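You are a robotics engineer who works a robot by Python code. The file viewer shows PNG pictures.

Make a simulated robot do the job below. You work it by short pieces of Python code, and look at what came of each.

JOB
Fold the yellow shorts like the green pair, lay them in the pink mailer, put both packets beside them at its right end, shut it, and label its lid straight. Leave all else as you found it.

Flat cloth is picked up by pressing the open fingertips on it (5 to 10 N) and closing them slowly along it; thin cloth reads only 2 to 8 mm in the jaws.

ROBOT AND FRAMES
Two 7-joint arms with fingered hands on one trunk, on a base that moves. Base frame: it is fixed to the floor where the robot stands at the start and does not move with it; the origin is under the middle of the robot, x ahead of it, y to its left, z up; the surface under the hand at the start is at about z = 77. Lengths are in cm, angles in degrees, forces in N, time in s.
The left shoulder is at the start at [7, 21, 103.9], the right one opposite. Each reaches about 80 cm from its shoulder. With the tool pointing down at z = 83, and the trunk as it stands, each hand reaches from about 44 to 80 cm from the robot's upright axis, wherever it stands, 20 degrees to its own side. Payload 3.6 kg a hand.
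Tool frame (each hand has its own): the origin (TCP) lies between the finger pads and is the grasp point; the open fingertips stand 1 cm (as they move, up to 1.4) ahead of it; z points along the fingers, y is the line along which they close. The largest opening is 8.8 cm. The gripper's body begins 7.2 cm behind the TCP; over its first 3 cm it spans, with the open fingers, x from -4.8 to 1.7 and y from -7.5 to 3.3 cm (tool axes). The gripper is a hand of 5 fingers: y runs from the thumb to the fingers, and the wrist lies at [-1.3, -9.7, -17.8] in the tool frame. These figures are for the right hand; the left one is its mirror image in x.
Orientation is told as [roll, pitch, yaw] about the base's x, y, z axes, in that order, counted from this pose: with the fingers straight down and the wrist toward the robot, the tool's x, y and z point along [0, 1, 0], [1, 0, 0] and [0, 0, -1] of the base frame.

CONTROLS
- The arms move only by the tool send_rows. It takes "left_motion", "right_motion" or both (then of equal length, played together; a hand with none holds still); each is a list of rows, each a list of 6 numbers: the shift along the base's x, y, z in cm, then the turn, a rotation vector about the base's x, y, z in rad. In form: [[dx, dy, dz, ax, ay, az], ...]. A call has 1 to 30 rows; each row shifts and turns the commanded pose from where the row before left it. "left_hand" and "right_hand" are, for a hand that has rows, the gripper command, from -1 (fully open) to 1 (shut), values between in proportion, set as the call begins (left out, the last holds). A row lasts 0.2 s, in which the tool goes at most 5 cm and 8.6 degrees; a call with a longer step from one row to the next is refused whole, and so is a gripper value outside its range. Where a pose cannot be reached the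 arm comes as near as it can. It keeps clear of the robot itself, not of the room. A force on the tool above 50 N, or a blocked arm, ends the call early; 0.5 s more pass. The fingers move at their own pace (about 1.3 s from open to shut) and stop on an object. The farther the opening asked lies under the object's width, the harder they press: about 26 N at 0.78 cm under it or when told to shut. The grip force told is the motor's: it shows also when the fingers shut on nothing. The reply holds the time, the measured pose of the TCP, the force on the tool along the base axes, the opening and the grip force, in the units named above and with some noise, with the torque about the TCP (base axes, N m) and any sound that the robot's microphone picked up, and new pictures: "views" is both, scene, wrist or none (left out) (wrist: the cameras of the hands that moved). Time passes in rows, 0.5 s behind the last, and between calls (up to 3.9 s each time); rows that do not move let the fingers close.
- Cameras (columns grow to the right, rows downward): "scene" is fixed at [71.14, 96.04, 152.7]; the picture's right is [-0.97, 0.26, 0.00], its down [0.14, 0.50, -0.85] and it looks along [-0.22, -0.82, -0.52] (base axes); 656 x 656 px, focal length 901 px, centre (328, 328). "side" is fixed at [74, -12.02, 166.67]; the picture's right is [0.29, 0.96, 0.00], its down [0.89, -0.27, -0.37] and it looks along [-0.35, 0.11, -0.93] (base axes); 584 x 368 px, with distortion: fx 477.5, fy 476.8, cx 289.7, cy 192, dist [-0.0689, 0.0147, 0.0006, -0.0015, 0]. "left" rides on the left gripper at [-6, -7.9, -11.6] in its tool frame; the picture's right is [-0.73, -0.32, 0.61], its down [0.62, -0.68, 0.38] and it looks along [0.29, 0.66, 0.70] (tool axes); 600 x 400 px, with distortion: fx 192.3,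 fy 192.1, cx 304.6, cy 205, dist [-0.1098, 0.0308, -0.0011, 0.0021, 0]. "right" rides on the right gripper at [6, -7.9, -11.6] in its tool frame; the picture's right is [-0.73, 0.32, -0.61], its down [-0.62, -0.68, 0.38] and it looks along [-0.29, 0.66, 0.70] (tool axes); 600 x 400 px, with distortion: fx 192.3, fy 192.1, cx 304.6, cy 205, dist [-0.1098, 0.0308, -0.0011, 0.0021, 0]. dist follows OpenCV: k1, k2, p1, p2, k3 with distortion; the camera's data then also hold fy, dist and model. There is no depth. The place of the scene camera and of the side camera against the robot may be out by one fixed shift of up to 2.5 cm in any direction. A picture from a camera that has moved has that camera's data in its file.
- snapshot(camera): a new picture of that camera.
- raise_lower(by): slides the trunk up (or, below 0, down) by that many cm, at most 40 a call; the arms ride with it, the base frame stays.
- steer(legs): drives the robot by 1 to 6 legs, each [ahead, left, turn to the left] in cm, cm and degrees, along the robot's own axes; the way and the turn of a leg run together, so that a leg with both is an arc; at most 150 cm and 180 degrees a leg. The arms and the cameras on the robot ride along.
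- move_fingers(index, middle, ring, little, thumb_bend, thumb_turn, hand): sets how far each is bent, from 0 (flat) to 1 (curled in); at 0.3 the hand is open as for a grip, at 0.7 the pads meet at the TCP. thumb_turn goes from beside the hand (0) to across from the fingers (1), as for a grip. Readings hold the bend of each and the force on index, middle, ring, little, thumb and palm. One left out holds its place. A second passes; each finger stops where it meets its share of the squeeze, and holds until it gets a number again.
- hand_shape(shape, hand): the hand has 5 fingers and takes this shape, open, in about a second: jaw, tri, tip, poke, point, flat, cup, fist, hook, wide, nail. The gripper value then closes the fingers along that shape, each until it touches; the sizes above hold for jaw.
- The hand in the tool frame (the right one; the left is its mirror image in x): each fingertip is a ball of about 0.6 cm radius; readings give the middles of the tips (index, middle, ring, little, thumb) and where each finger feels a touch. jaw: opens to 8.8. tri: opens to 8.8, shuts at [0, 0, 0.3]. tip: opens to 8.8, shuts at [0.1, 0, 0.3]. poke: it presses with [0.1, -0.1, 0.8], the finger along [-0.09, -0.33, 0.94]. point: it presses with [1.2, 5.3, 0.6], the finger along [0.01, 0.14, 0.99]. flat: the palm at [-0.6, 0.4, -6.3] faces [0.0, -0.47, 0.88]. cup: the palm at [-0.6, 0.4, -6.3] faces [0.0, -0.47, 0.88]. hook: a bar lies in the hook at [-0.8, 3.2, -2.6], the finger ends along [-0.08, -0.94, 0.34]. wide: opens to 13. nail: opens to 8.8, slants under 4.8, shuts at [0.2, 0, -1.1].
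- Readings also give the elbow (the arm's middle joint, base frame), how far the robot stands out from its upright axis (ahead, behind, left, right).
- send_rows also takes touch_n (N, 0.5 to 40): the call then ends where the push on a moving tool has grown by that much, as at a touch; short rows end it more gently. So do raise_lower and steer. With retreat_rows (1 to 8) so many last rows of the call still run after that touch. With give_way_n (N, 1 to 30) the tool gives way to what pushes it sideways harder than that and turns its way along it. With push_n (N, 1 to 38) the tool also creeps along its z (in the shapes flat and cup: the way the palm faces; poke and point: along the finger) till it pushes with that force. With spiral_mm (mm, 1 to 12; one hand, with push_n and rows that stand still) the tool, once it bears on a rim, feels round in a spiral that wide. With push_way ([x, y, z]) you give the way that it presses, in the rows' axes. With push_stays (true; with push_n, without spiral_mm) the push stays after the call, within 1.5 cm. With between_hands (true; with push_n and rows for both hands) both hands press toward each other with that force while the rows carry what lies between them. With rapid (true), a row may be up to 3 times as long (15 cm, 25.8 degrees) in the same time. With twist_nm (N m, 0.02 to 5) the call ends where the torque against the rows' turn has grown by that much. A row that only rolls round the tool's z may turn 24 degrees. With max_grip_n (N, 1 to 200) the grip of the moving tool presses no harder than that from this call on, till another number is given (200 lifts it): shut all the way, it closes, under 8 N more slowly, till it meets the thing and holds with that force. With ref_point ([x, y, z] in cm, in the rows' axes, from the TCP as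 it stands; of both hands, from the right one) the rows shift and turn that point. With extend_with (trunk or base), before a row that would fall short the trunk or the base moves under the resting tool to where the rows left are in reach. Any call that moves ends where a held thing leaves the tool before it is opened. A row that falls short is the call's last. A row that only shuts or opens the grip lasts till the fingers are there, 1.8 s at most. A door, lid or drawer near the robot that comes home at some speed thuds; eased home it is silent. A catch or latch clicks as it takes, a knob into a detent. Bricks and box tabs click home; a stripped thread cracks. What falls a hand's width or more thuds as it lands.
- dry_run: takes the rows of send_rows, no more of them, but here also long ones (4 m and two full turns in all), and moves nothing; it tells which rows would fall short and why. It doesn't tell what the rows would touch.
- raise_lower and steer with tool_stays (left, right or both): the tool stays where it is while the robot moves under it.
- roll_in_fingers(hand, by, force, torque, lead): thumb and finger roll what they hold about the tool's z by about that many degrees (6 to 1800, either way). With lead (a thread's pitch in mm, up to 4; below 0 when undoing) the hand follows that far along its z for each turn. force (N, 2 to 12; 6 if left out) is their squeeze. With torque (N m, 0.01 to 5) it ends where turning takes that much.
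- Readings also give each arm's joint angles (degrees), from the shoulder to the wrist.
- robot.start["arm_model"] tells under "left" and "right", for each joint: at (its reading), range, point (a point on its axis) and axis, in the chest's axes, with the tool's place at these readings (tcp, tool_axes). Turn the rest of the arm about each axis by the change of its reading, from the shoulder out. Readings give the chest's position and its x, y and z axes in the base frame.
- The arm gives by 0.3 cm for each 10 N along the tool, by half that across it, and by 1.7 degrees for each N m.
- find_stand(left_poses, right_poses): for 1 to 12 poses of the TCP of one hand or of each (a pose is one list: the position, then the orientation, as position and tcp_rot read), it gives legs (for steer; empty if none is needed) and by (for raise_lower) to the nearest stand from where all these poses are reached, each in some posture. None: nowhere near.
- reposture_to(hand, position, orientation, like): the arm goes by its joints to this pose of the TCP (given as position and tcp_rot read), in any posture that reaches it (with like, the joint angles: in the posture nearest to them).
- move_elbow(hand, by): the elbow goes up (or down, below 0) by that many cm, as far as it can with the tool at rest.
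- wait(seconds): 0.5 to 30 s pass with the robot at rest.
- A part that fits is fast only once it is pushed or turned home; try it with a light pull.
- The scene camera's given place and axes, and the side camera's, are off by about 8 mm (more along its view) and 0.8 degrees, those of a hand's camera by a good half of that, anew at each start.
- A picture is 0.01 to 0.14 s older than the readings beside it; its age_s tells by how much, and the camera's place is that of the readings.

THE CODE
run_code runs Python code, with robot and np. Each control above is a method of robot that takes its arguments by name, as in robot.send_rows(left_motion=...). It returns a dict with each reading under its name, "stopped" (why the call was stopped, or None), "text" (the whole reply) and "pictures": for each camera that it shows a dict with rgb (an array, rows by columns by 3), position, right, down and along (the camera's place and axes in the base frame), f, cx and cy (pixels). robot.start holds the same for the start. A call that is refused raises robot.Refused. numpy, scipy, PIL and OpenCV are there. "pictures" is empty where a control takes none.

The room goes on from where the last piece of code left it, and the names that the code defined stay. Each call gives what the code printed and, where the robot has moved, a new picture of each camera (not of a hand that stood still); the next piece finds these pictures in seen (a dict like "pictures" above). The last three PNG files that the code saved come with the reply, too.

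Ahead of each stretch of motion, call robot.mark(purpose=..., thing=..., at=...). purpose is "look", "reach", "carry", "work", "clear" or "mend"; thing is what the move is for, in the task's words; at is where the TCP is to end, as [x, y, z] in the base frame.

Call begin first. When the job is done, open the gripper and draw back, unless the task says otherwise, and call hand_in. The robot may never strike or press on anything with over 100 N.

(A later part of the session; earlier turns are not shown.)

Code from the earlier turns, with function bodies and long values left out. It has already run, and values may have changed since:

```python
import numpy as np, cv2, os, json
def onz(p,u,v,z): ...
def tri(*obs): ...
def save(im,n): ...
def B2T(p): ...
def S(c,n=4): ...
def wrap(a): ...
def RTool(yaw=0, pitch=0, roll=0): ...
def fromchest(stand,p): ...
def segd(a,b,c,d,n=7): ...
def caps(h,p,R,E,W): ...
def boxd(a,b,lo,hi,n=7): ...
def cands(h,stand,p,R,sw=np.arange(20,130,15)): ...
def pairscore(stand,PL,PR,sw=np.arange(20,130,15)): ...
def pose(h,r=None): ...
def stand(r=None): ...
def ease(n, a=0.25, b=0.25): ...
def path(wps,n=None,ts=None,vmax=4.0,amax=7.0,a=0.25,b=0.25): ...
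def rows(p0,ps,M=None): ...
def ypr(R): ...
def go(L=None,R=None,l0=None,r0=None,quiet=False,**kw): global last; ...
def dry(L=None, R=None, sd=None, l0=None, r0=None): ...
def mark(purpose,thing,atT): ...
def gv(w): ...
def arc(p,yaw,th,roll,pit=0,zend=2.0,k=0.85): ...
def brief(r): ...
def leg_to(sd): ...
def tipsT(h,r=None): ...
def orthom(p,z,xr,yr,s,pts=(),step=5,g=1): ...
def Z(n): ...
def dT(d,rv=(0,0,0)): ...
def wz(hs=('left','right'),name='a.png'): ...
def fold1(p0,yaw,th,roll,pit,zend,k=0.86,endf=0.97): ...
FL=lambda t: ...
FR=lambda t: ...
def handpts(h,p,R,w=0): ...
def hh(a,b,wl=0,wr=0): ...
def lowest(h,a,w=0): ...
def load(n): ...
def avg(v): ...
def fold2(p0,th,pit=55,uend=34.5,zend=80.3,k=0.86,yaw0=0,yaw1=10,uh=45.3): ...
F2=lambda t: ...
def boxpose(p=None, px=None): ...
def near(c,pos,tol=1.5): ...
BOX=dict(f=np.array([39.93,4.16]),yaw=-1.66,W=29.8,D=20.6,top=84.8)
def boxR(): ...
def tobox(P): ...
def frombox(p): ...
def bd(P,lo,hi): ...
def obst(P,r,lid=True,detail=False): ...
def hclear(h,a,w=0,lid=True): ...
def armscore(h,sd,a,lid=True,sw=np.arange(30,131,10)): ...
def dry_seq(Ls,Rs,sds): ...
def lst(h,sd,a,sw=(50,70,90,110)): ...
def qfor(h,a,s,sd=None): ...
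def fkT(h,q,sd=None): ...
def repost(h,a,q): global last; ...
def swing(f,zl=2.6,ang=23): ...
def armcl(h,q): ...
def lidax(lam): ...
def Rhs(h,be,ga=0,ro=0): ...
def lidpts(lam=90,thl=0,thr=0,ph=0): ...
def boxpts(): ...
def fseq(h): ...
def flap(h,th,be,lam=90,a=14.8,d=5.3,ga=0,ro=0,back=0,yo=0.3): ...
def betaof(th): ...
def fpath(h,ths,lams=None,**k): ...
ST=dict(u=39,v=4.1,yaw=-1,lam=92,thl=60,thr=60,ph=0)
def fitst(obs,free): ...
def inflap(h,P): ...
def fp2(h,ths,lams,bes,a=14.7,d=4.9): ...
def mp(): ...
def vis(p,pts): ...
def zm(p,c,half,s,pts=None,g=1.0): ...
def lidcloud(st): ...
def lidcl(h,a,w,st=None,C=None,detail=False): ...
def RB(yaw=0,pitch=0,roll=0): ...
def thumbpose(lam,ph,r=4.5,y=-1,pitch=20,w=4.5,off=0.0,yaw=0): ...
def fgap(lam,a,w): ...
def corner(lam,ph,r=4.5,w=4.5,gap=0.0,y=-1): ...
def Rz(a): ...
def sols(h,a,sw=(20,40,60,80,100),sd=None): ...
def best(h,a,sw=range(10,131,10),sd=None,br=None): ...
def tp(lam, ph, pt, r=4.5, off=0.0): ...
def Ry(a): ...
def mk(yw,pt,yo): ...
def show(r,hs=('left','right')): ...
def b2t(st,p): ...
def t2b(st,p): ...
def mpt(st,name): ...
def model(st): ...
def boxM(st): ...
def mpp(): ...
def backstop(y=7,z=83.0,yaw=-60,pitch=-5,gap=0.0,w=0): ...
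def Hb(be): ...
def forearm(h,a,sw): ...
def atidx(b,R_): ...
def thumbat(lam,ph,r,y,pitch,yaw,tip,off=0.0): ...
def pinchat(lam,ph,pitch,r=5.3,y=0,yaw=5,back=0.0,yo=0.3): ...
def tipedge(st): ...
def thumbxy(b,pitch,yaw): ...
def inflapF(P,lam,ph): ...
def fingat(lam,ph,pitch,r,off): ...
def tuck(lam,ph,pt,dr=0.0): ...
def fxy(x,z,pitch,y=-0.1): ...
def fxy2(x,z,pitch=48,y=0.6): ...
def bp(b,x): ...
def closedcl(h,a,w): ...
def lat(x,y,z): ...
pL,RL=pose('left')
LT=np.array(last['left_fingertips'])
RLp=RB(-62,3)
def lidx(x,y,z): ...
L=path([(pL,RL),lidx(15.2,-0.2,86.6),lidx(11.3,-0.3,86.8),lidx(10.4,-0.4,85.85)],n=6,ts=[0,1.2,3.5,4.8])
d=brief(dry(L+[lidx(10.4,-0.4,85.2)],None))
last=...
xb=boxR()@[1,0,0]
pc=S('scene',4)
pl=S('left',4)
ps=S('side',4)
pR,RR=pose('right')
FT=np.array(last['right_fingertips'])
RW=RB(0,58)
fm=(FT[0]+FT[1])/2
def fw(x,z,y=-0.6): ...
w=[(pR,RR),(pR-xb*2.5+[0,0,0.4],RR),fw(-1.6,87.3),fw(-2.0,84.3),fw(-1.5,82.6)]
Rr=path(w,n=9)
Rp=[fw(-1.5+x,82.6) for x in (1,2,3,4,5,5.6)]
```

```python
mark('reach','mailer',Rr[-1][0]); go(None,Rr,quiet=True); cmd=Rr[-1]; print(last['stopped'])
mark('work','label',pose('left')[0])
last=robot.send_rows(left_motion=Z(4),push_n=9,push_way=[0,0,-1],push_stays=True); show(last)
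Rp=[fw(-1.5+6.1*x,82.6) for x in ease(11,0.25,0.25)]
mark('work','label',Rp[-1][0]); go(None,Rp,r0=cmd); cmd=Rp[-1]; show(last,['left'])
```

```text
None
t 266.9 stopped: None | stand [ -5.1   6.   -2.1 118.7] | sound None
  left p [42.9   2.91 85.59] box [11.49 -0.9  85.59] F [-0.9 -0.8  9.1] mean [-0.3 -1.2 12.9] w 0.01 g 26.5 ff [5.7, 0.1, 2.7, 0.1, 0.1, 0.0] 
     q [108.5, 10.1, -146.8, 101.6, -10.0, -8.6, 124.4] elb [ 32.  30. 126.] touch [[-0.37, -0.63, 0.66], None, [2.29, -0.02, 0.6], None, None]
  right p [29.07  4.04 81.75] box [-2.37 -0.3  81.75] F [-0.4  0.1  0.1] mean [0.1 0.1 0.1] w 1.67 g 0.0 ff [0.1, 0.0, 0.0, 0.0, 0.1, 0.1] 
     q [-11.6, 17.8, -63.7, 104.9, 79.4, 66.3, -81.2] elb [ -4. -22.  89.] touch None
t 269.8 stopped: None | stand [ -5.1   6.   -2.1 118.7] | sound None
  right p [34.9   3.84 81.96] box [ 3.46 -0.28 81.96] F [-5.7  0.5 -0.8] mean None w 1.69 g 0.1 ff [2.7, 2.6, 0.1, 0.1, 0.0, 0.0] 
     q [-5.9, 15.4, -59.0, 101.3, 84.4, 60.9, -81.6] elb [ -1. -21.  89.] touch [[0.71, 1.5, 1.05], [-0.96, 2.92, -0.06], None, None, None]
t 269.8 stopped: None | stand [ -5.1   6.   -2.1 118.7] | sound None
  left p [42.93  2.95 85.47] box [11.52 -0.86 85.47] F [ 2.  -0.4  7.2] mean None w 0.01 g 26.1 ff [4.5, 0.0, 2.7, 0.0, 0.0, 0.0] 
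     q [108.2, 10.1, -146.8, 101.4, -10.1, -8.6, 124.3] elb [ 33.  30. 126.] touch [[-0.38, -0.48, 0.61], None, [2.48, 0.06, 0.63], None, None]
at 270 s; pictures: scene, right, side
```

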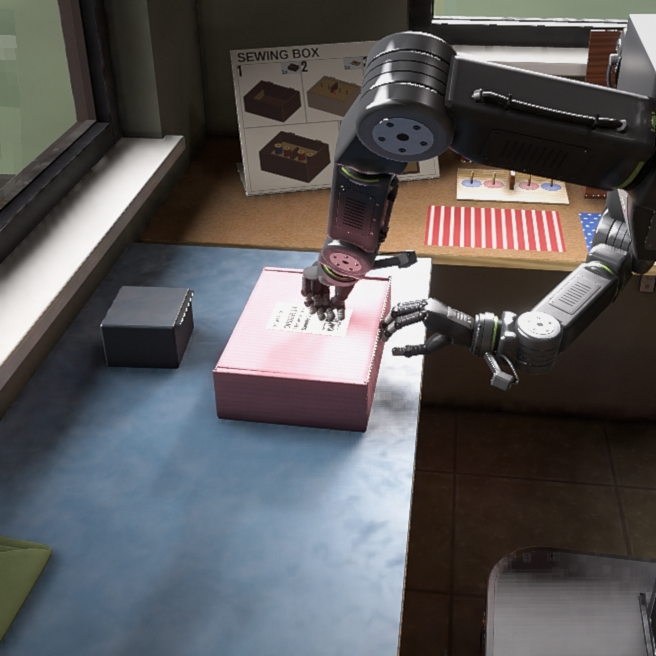

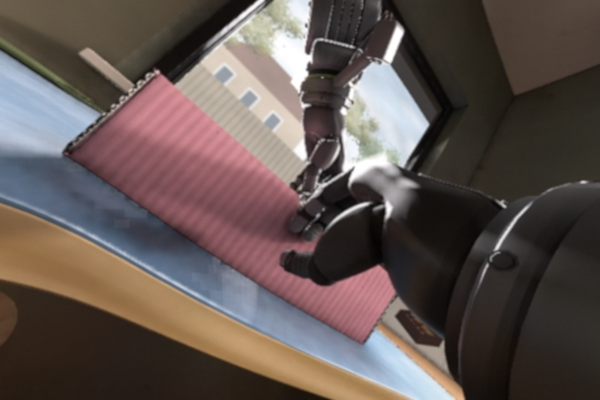

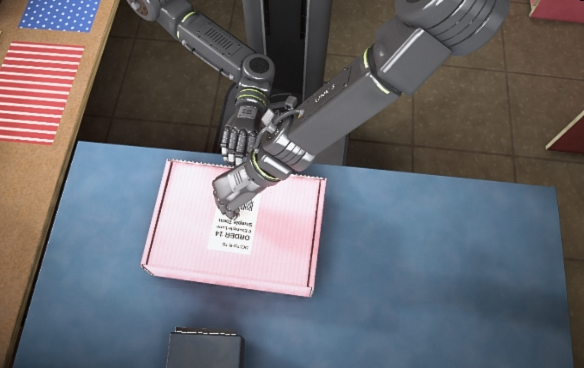

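```python
import inspect
print(pose('left'),pose('right'))
print(cmd if 'cmd' in globals() else None)
print(BOX)
```

```text
(array([42.92687821,  2.94606971, 85.47      ]), array([[ 0.90098967,  0.4330245 ,  0.02659697],
       [ 0.43382654, -0.89975845, -0.04721513],
       [ 0.00348554,  0.05407881, -0.99853059]])) (array([34.8954815 ,  3.84142821, 81.96      ]), array([[ 0.03892422,  0.53240885,  0.84559193],
       [ 0.99924043, -0.02231454, -0.03194709],
       [ 0.00186009,  0.84619317, -0.53287303]]))
(array([35.06645296,  3.69639867, 81.59344134]), array([[ 0.0382134 ,  0.52953221,  0.84742868],
       [ 0.9992696 , -0.02025002, -0.0324068 ],
       [ 0.        ,  0.8480481 , -0.52991926]]))
{'f': array([31.45,  4.25]), 'yaw': -2.19, 'W': 29.8, 'D': 20.6, 'top': 84.8}
at 270 s; pictures: none, as the robot has not moved
```

```python
sc=S('scene'); sd=S('side')
save(sc['rgb'],'a.png'); save(cv2.resize(sd['rgb'],None,fx=2,fy=2,interpolation=cv2.INTER_CUBIC),'b.png')
l0=pose('left'); r0=pose('right')
L1=[(l0[0]+[0,0,3.0],l0[1])]; 
Lw=[l0,(l0[0]+[0,0,3.5],l0[1]),(np.array([47,14,93.]),RTool(-62,5)),(np.array([48,24,97.]),RTool(-55,15))]
Rw=[r0,(r0[0]+[-3.5,0,0.8],r0[1]),(np.array([30,-4,86.]),RB(0,58)),(np.array([32,-16,92.]),RTool(0,55))]
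L=path(Lw,n=14); R=path(Rw,n=14)
print(brief(dry(L,R)))
print([hh(a,b,8.8,8.8) for a,b in zip(L,R)])
```

```text
every row is in reach
[3.3, 4.5, 5.9, 7.7, 11.4, 13.7, 17.1, 20.5, 23.8, 27.3, 31.0, 33.9, 35.8, 36.7]
at 270 s; pictures: scene, side, a.png, b.png
```

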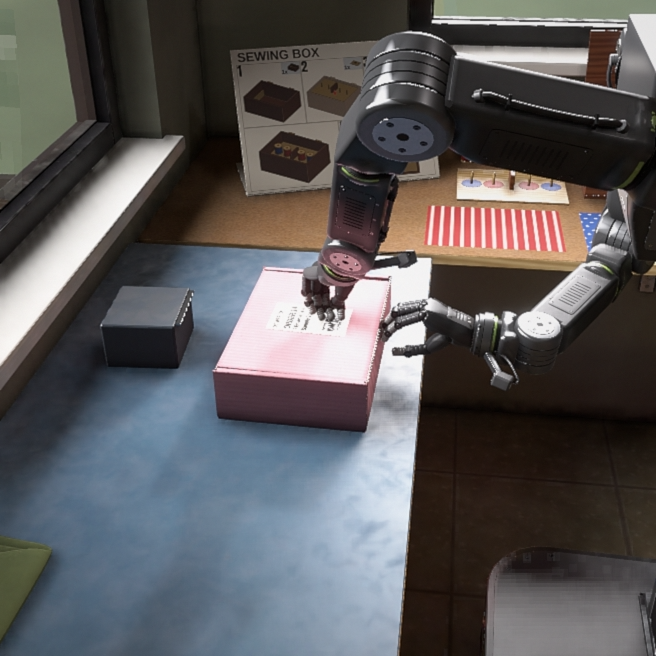

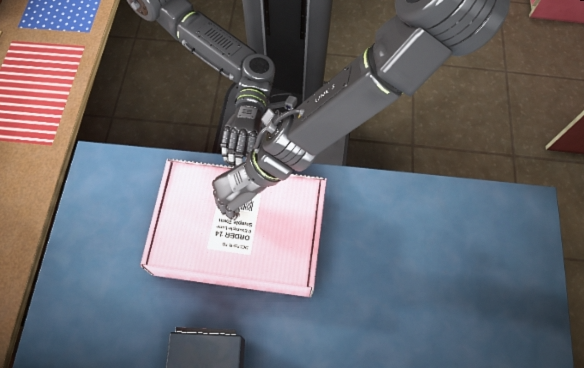

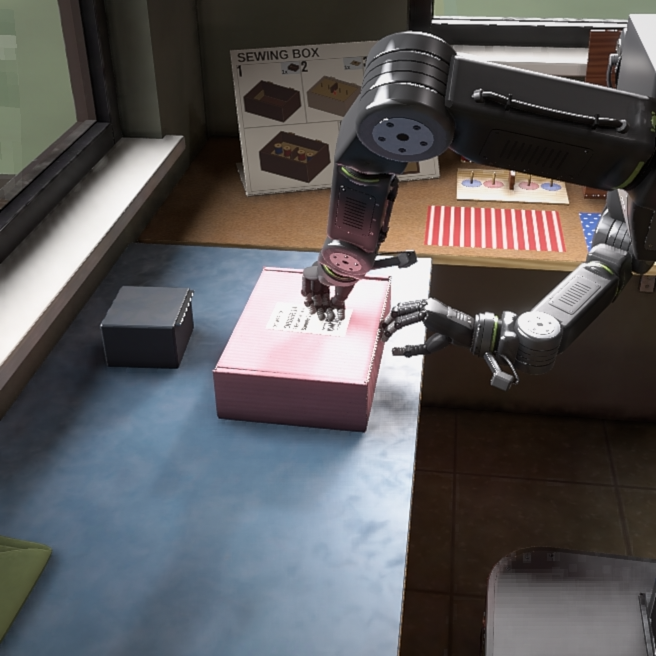

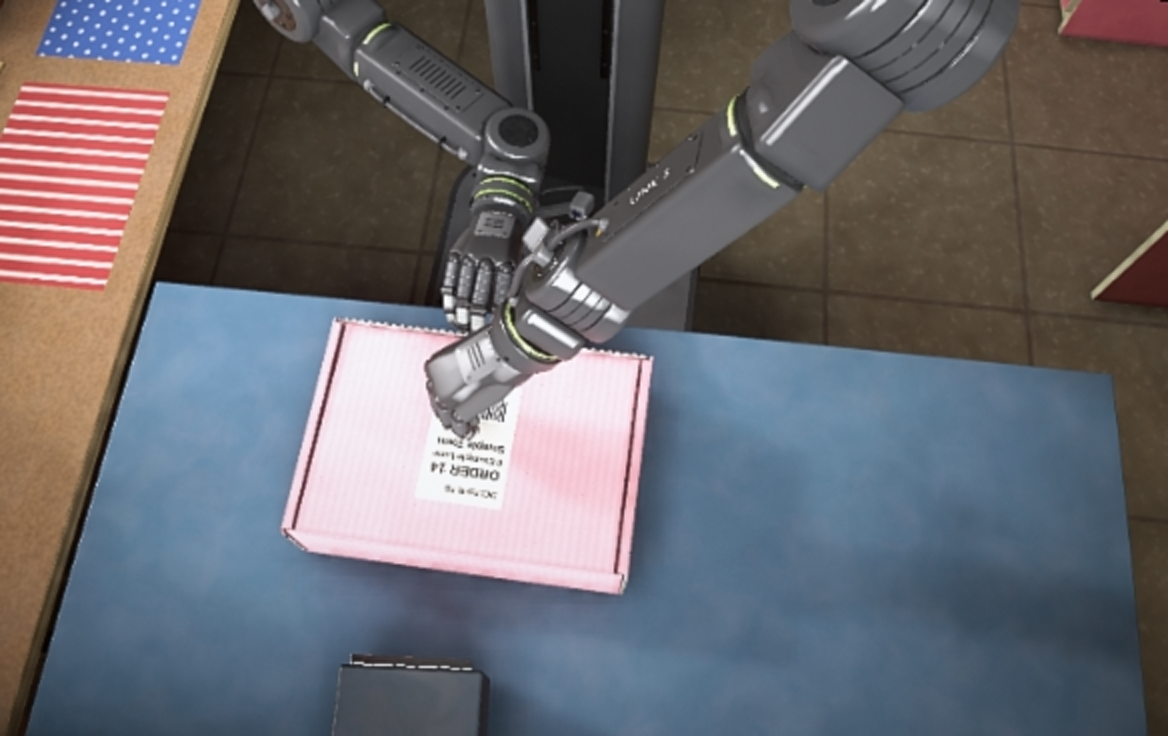

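```python
l0=pose('left'); r0=pose('right')
print(B2T(last['right_elbow']) if 'right_elbow' in last else [k for k in last])
mark('clear','pink mailer',l0[0]+[0.3,1.0,4.5])
L=path([l0,(l0[0]+[0,0,2.0],l0[1]),(l0[0]+[0.3,1.0,4.5],l0[1])],n=4)
R=path([r0,(r0[0]+[-2.0,0,0.2],r0[1]),(r0[0]+[-4.0,-1.0,1.8],r0[1])],n=4)
d=dry(L,R); print(brief(d))
if 'every row' in d['text']:
    r=go(L,R)
```

```text
[ -0.50692137 -20.92657475  88.62      ]
every row is in reach
t 272.0 stopped: None | stand [ -5.    6.   -2.1 118.7] | sound None
  left p [43.28  4.05 89.43] box [11.83  0.25 89.43] F [ 0.2 -0.8 -0.5] mean None w 0.01 g 26.1 ff [0.0, 0.1, 0.1, 0.0, 0.1, 0.1] 
     q [115.1, 12.3, -147.2, 105.2, -7.9, -5.4, 124.2] elb [ 31.  31. 129.] touch None
  right p [31.09  2.71 83.69] box [-0.31 -1.55 83.69] F [ 0.4 -0.2  0. ] mean None w 1.69 g 0.1 ff [0.1, 0.0, 0.0, 0.1, 0.0, 0.0] 
     q [-11.6, 19.2, -60.0, 109.7, 82.5, 62.6, -84.5] elb [ -4. -23.  89.] touch None
at 272 s; pictures: scene, right, left, side
```

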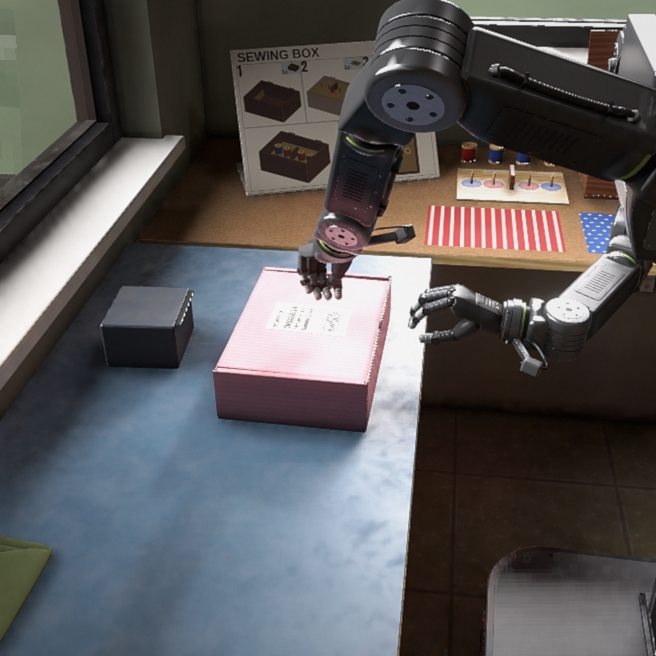

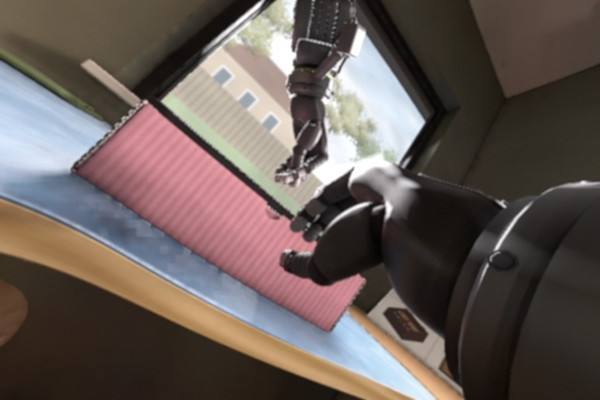

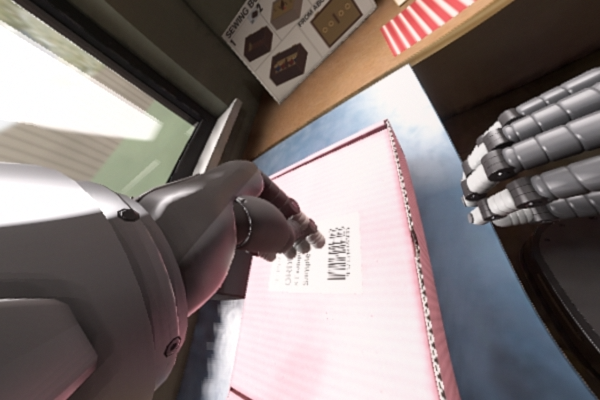

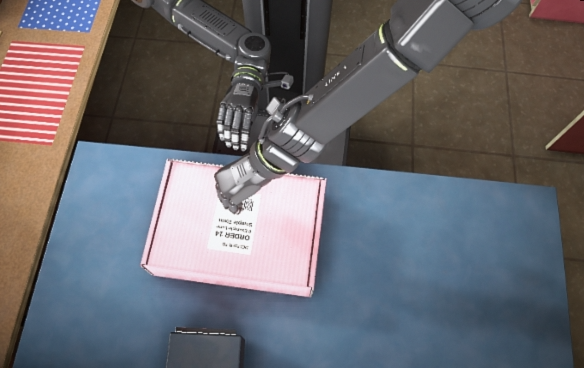

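```python
sc=S('scene',8); sd=S('side',8); lc=S('left',8)
save(zm(sc,(308,330),(100,75),6,g=1.0),'a.png')
save(zm(lc,(315,250),(75,60),7,g=1.0),'b.png')
save(zm(sd,(232,228),(100,75),6,g=1.0),'c.png')
```

```text
at 272 s; pictures: a.png, b.png, c.png
```

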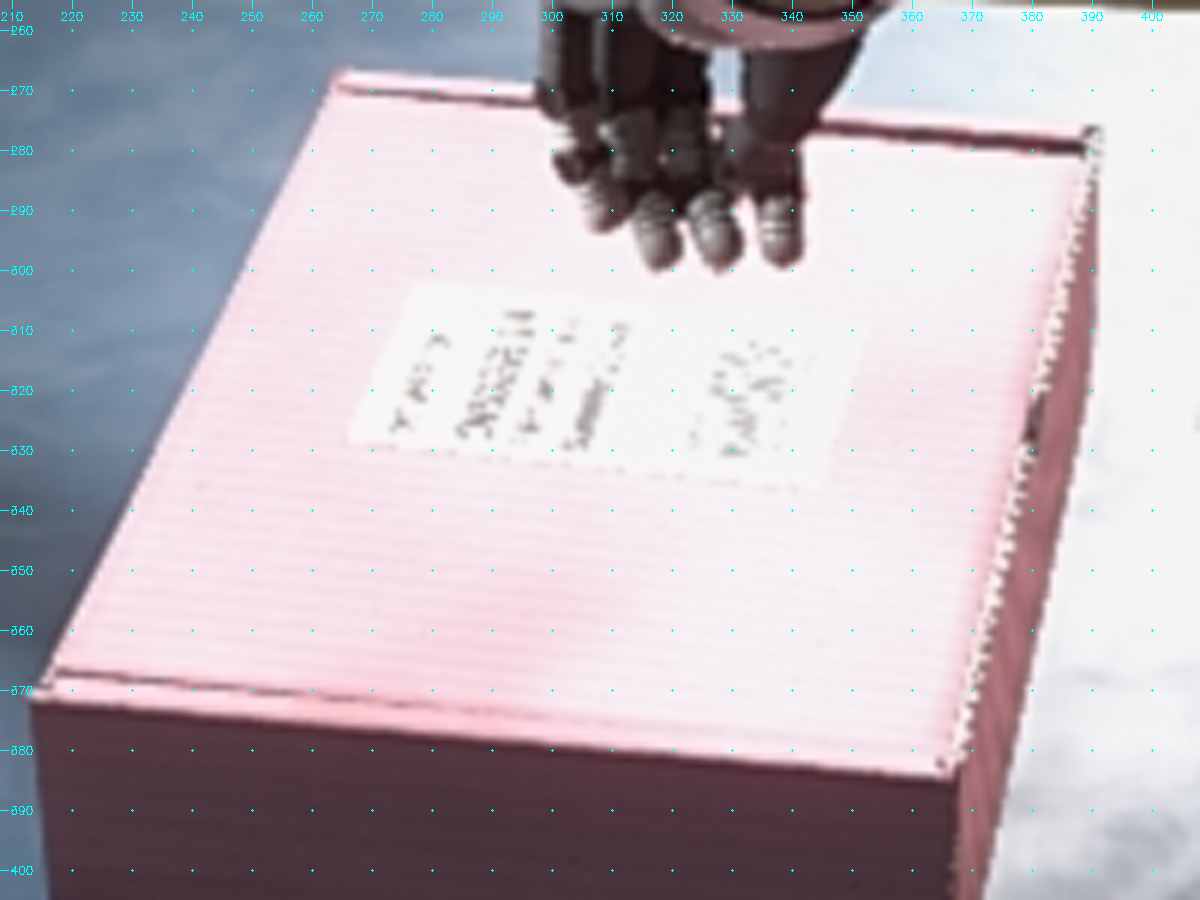

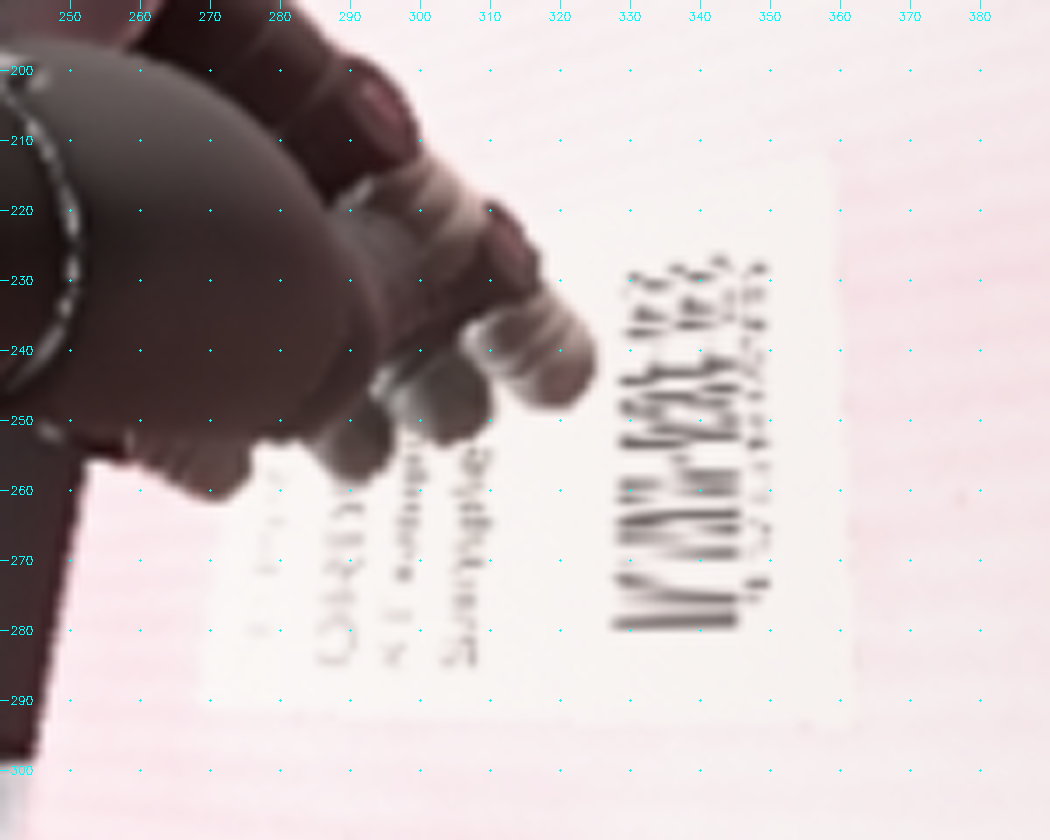

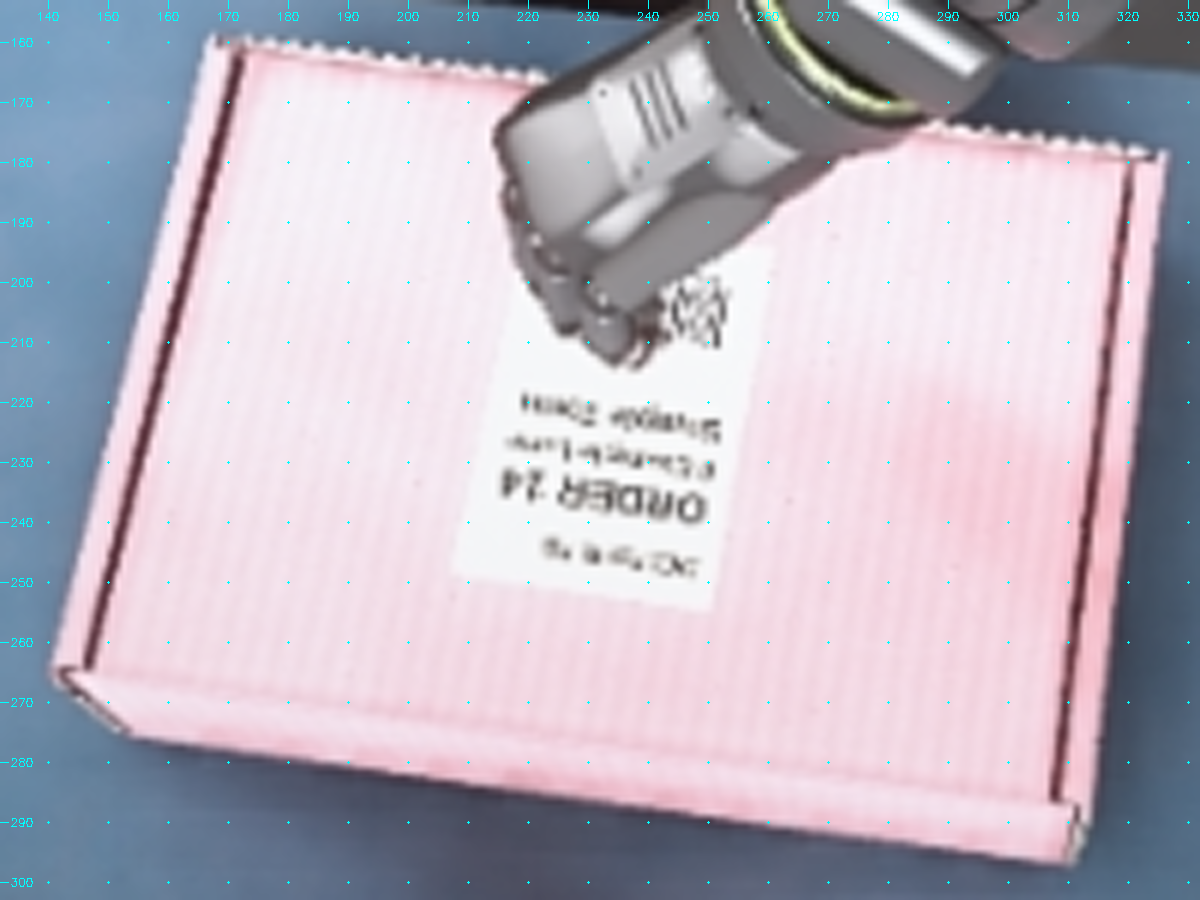

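```python
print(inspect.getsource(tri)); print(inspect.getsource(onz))
C={'FL':((266,329),(250.3,255)),'FR':((276.5,302),(207.2,248.5)),'NL':((345,337.5),(261,193.5))}
for k,(a,b) in C.items():
    try: print(k,tri([(sc,a),(sd,b)]))
    except Exception as e: print(e); print(k,tri(sc,a,sd,b))
for k,(a,b) in {'RFtop':((390,276.5),(167.5,159)),'LFtop':((367.5,384.5),(326.5,178.5)),'LBtop':((213.5,371),(314,287)),'RBtop':((264,266.5),(141,264))}.items():
    try: print(k,tri([(sc,a),(sd,b)]))
    except Exception as e: print(k,tri(sc,a,sd,b))
print([np.round(onz(sc,p,84.7),2) for p in [(266,329),(276.5,302),(352.5,308.5),(345,337.5)]])
```

```text
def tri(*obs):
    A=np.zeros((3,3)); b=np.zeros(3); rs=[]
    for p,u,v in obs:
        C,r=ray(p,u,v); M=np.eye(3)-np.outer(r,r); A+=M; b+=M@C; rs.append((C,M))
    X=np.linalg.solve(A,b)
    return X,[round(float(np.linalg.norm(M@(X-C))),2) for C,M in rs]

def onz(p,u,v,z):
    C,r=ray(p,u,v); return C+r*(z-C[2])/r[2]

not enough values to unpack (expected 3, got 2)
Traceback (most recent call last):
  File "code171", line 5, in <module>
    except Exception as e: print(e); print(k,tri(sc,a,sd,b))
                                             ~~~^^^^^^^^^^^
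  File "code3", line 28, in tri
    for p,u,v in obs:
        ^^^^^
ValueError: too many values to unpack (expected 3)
at 272 s; pictures: none, as the robot has not moved
```

```python
for k,(a,b) in {**C,'RFtop':((390,276.5),(167.5,159)),'LFtop':((367.5,384.5),(326.5,178.5)),'LBtop':((213.5,371),(314,287)),'RBtop':((264,266.5),(141,264))}.items():
    X,e=tri((sc,*a),(sd,*b)); print(k,np.round(X,2),e)
Q=[onz(sc,*p,84.7) for p in [(266,329),(276.5,302),(352.5,308.5),(345,337.5)]]
print(np.round(Q,2))
print(np.round([onz(sd,*p,84.7) for p in [(250.3,255),(207.2,248.5),(261,193.5)]],2))
print(np.round([onz(lc,*p,84.7) for p in [(268.5,291.5),(362.5,294),(358.5,212)]],2))
```

```text
FL [52.69  7.13 84.63] [0.01, 0.01]
FR [52.47 -0.4  84.81] [0.11, 0.11]
NL [41.19  7.56 84.43] [0.12, 0.12]
RFtop [ 36.25 -10.67  84.72] [0.14, 0.14]
LFtop [36.99 19.13 84.77] [0.02, 0.02]
LBtop [57.31 18.61 84.87] [0.2, 0.2]
RBtop [ 56.48 -11.25  84.87] [0.16, 0.16]
[[ 5.267e+01  7.250e+00  8.470e+01]
 [ 5.259e+01 -4.900e-01  8.470e+01]
 [ 4.109e+01  1.000e-02  8.470e+01]
 [ 4.123e+01  8.090e+00  8.470e+01]]
[[52.71  7.14 84.7 ]
 [52.35 -0.46 84.7 ]
 [41.18  7.55 84.7 ]]
[[52.85  7.23 84.7 ]
 [41.28  7.64 84.7 ]
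 [41.02  0.09 84.7 ]]
at 272 s; pictures: none, as the robot has not moved
```

```python
l0=pose('left'); r0=pose('right')
Lw=[l0,(np.array([44.5,13,94.]),RTool(-62,6)),(np.array([45,25,98.]),RTool(-55,15))]
Rw=[r0,(np.array([29.0,-2,88.5]),RB(0,58)),(np.array([29,-9,94.]),RTool(3,60))]
L=path(Lw,n=10); R=path(Rw,n=10)
d=dry(L,R); print(brief(d)); print([hh(a,b,8.8,8.8) for a,b in zip(L,R)])
if 'every row' in d['text']:
    mark('clear','pink mailer',Lw[-1][0])
    r=go(L,R,left_hand=-1,right_hand=-1)
```

```text
every row is in reach
[8.4, 10.8, 12.4, 14.6, 17.1, 20.2, 23.6, 27.4, 30.1, 31.3]
t 274.9 stopped: None | stand [ -5.1   6.1  -2.1 118.6] | sound None
  left p [45.19 24.98 98.16] box [12.94 21.24 98.16] F [ 0.4 -0.1  0.5] mean None w 8.76 g 0.1 ff [0.1, 0.0, 0.0, 0.0, 0.0, 0.0] 
     q [104.9, 71.3, -118.7, 114.2, 109.3, -24.4, -26.0] elb [ 16.  54. 120.] touch None
  right p [29.02 -8.89 93.78] box [ -1.93 -13.22  93.78] F [-0.5 -0.9  0. ] mean None w 8.24 g 0.1 ff [0.0, 0.0, 0.0, 0.0, 0.0, 0.1] 
     q [-20.3, 48.7, -49.3, 140.3, 92.9, 59.0, -85.5] elb [ -6. -37.  98.] touch None
at 275 s; pictures: scene, right, left, side
```

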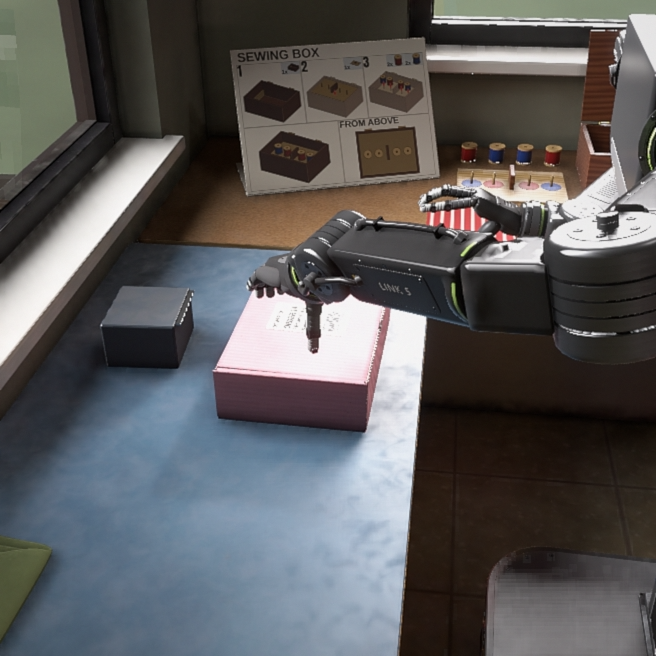

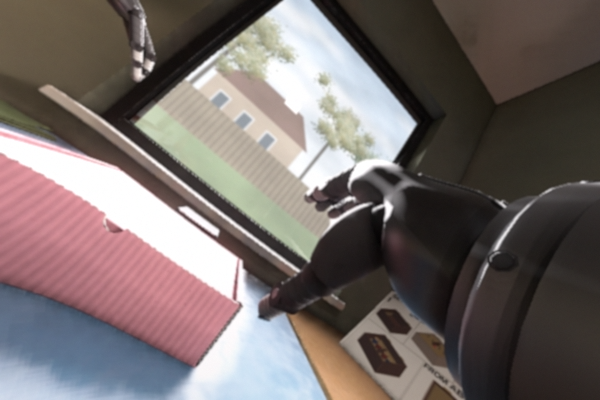

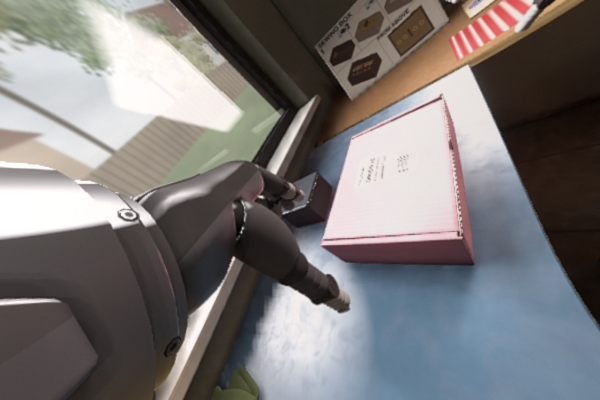

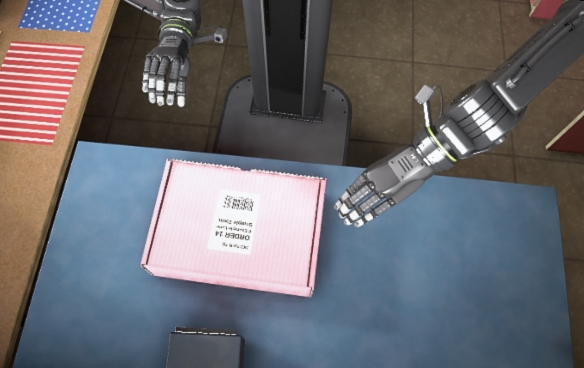

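```python
sc=S('scene',8); sd=S('side',8); rc=S('right',8)
save(orthom(sd,84.7,(32,62),(-15,23),28),'a.png')
s0=robot.start['pictures']
save(np.hstack([s0['scene']['rgb'],sc['rgb'].astype(np.uint8)]),'b.png')
save(np.vstack([s0['side']['rgb'],sd['rgb'].astype(np.uint8)]),'c.png')
```

```text
at 275 s; pictures: a.png, b.png, c.png
```

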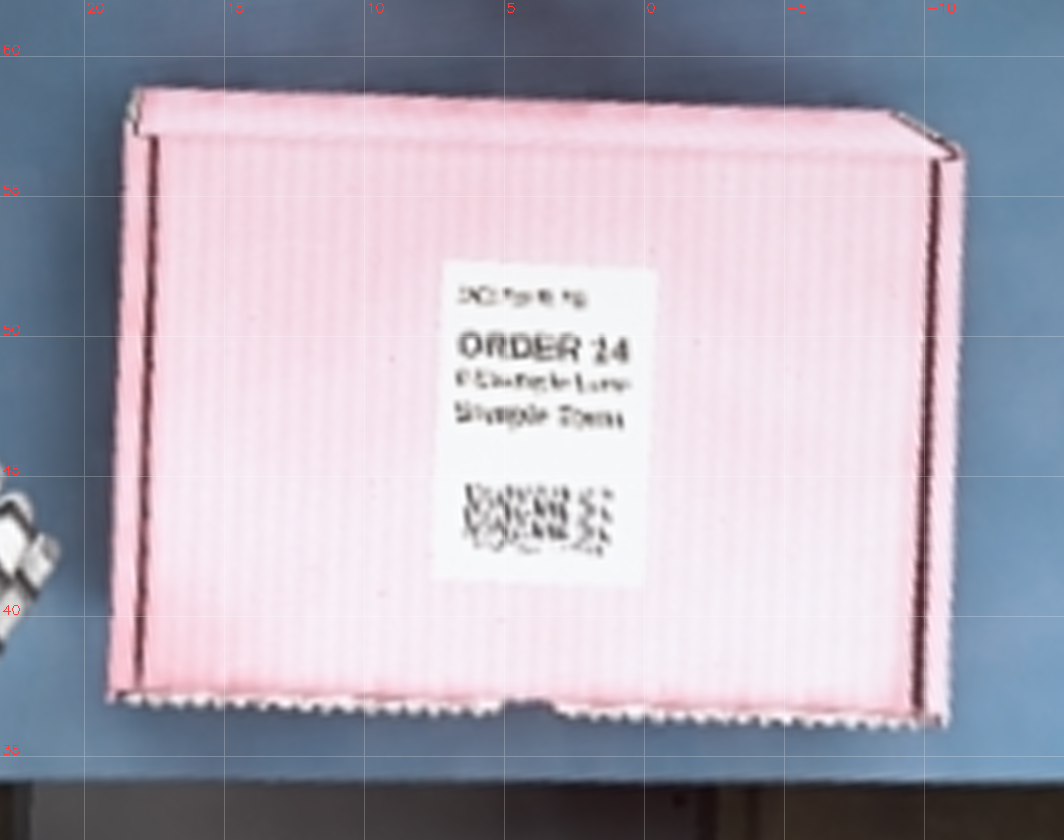

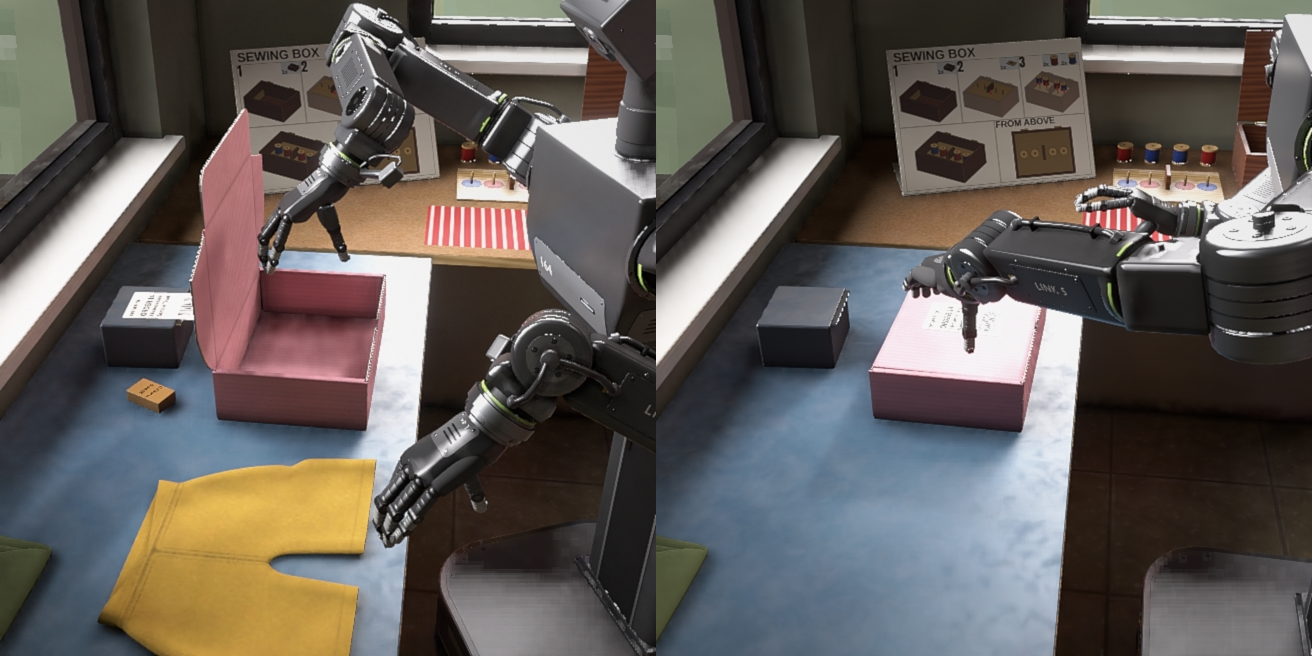

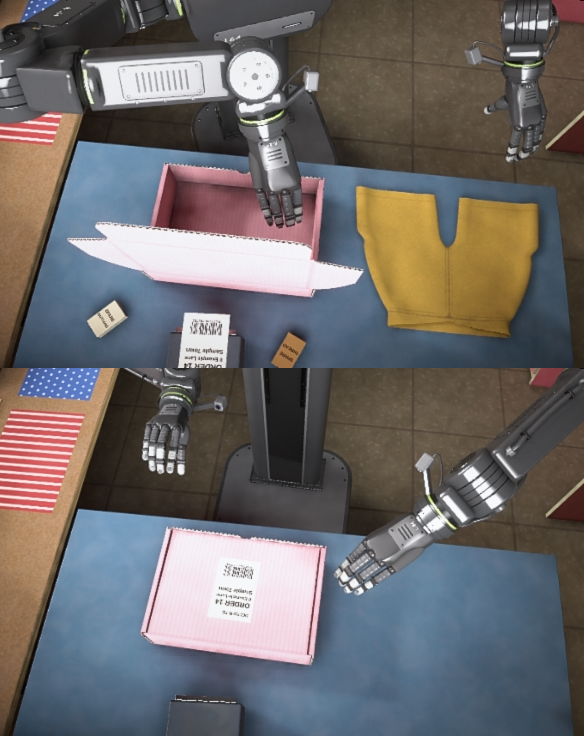

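Request:
hand_in()

```text
Handed in.
```

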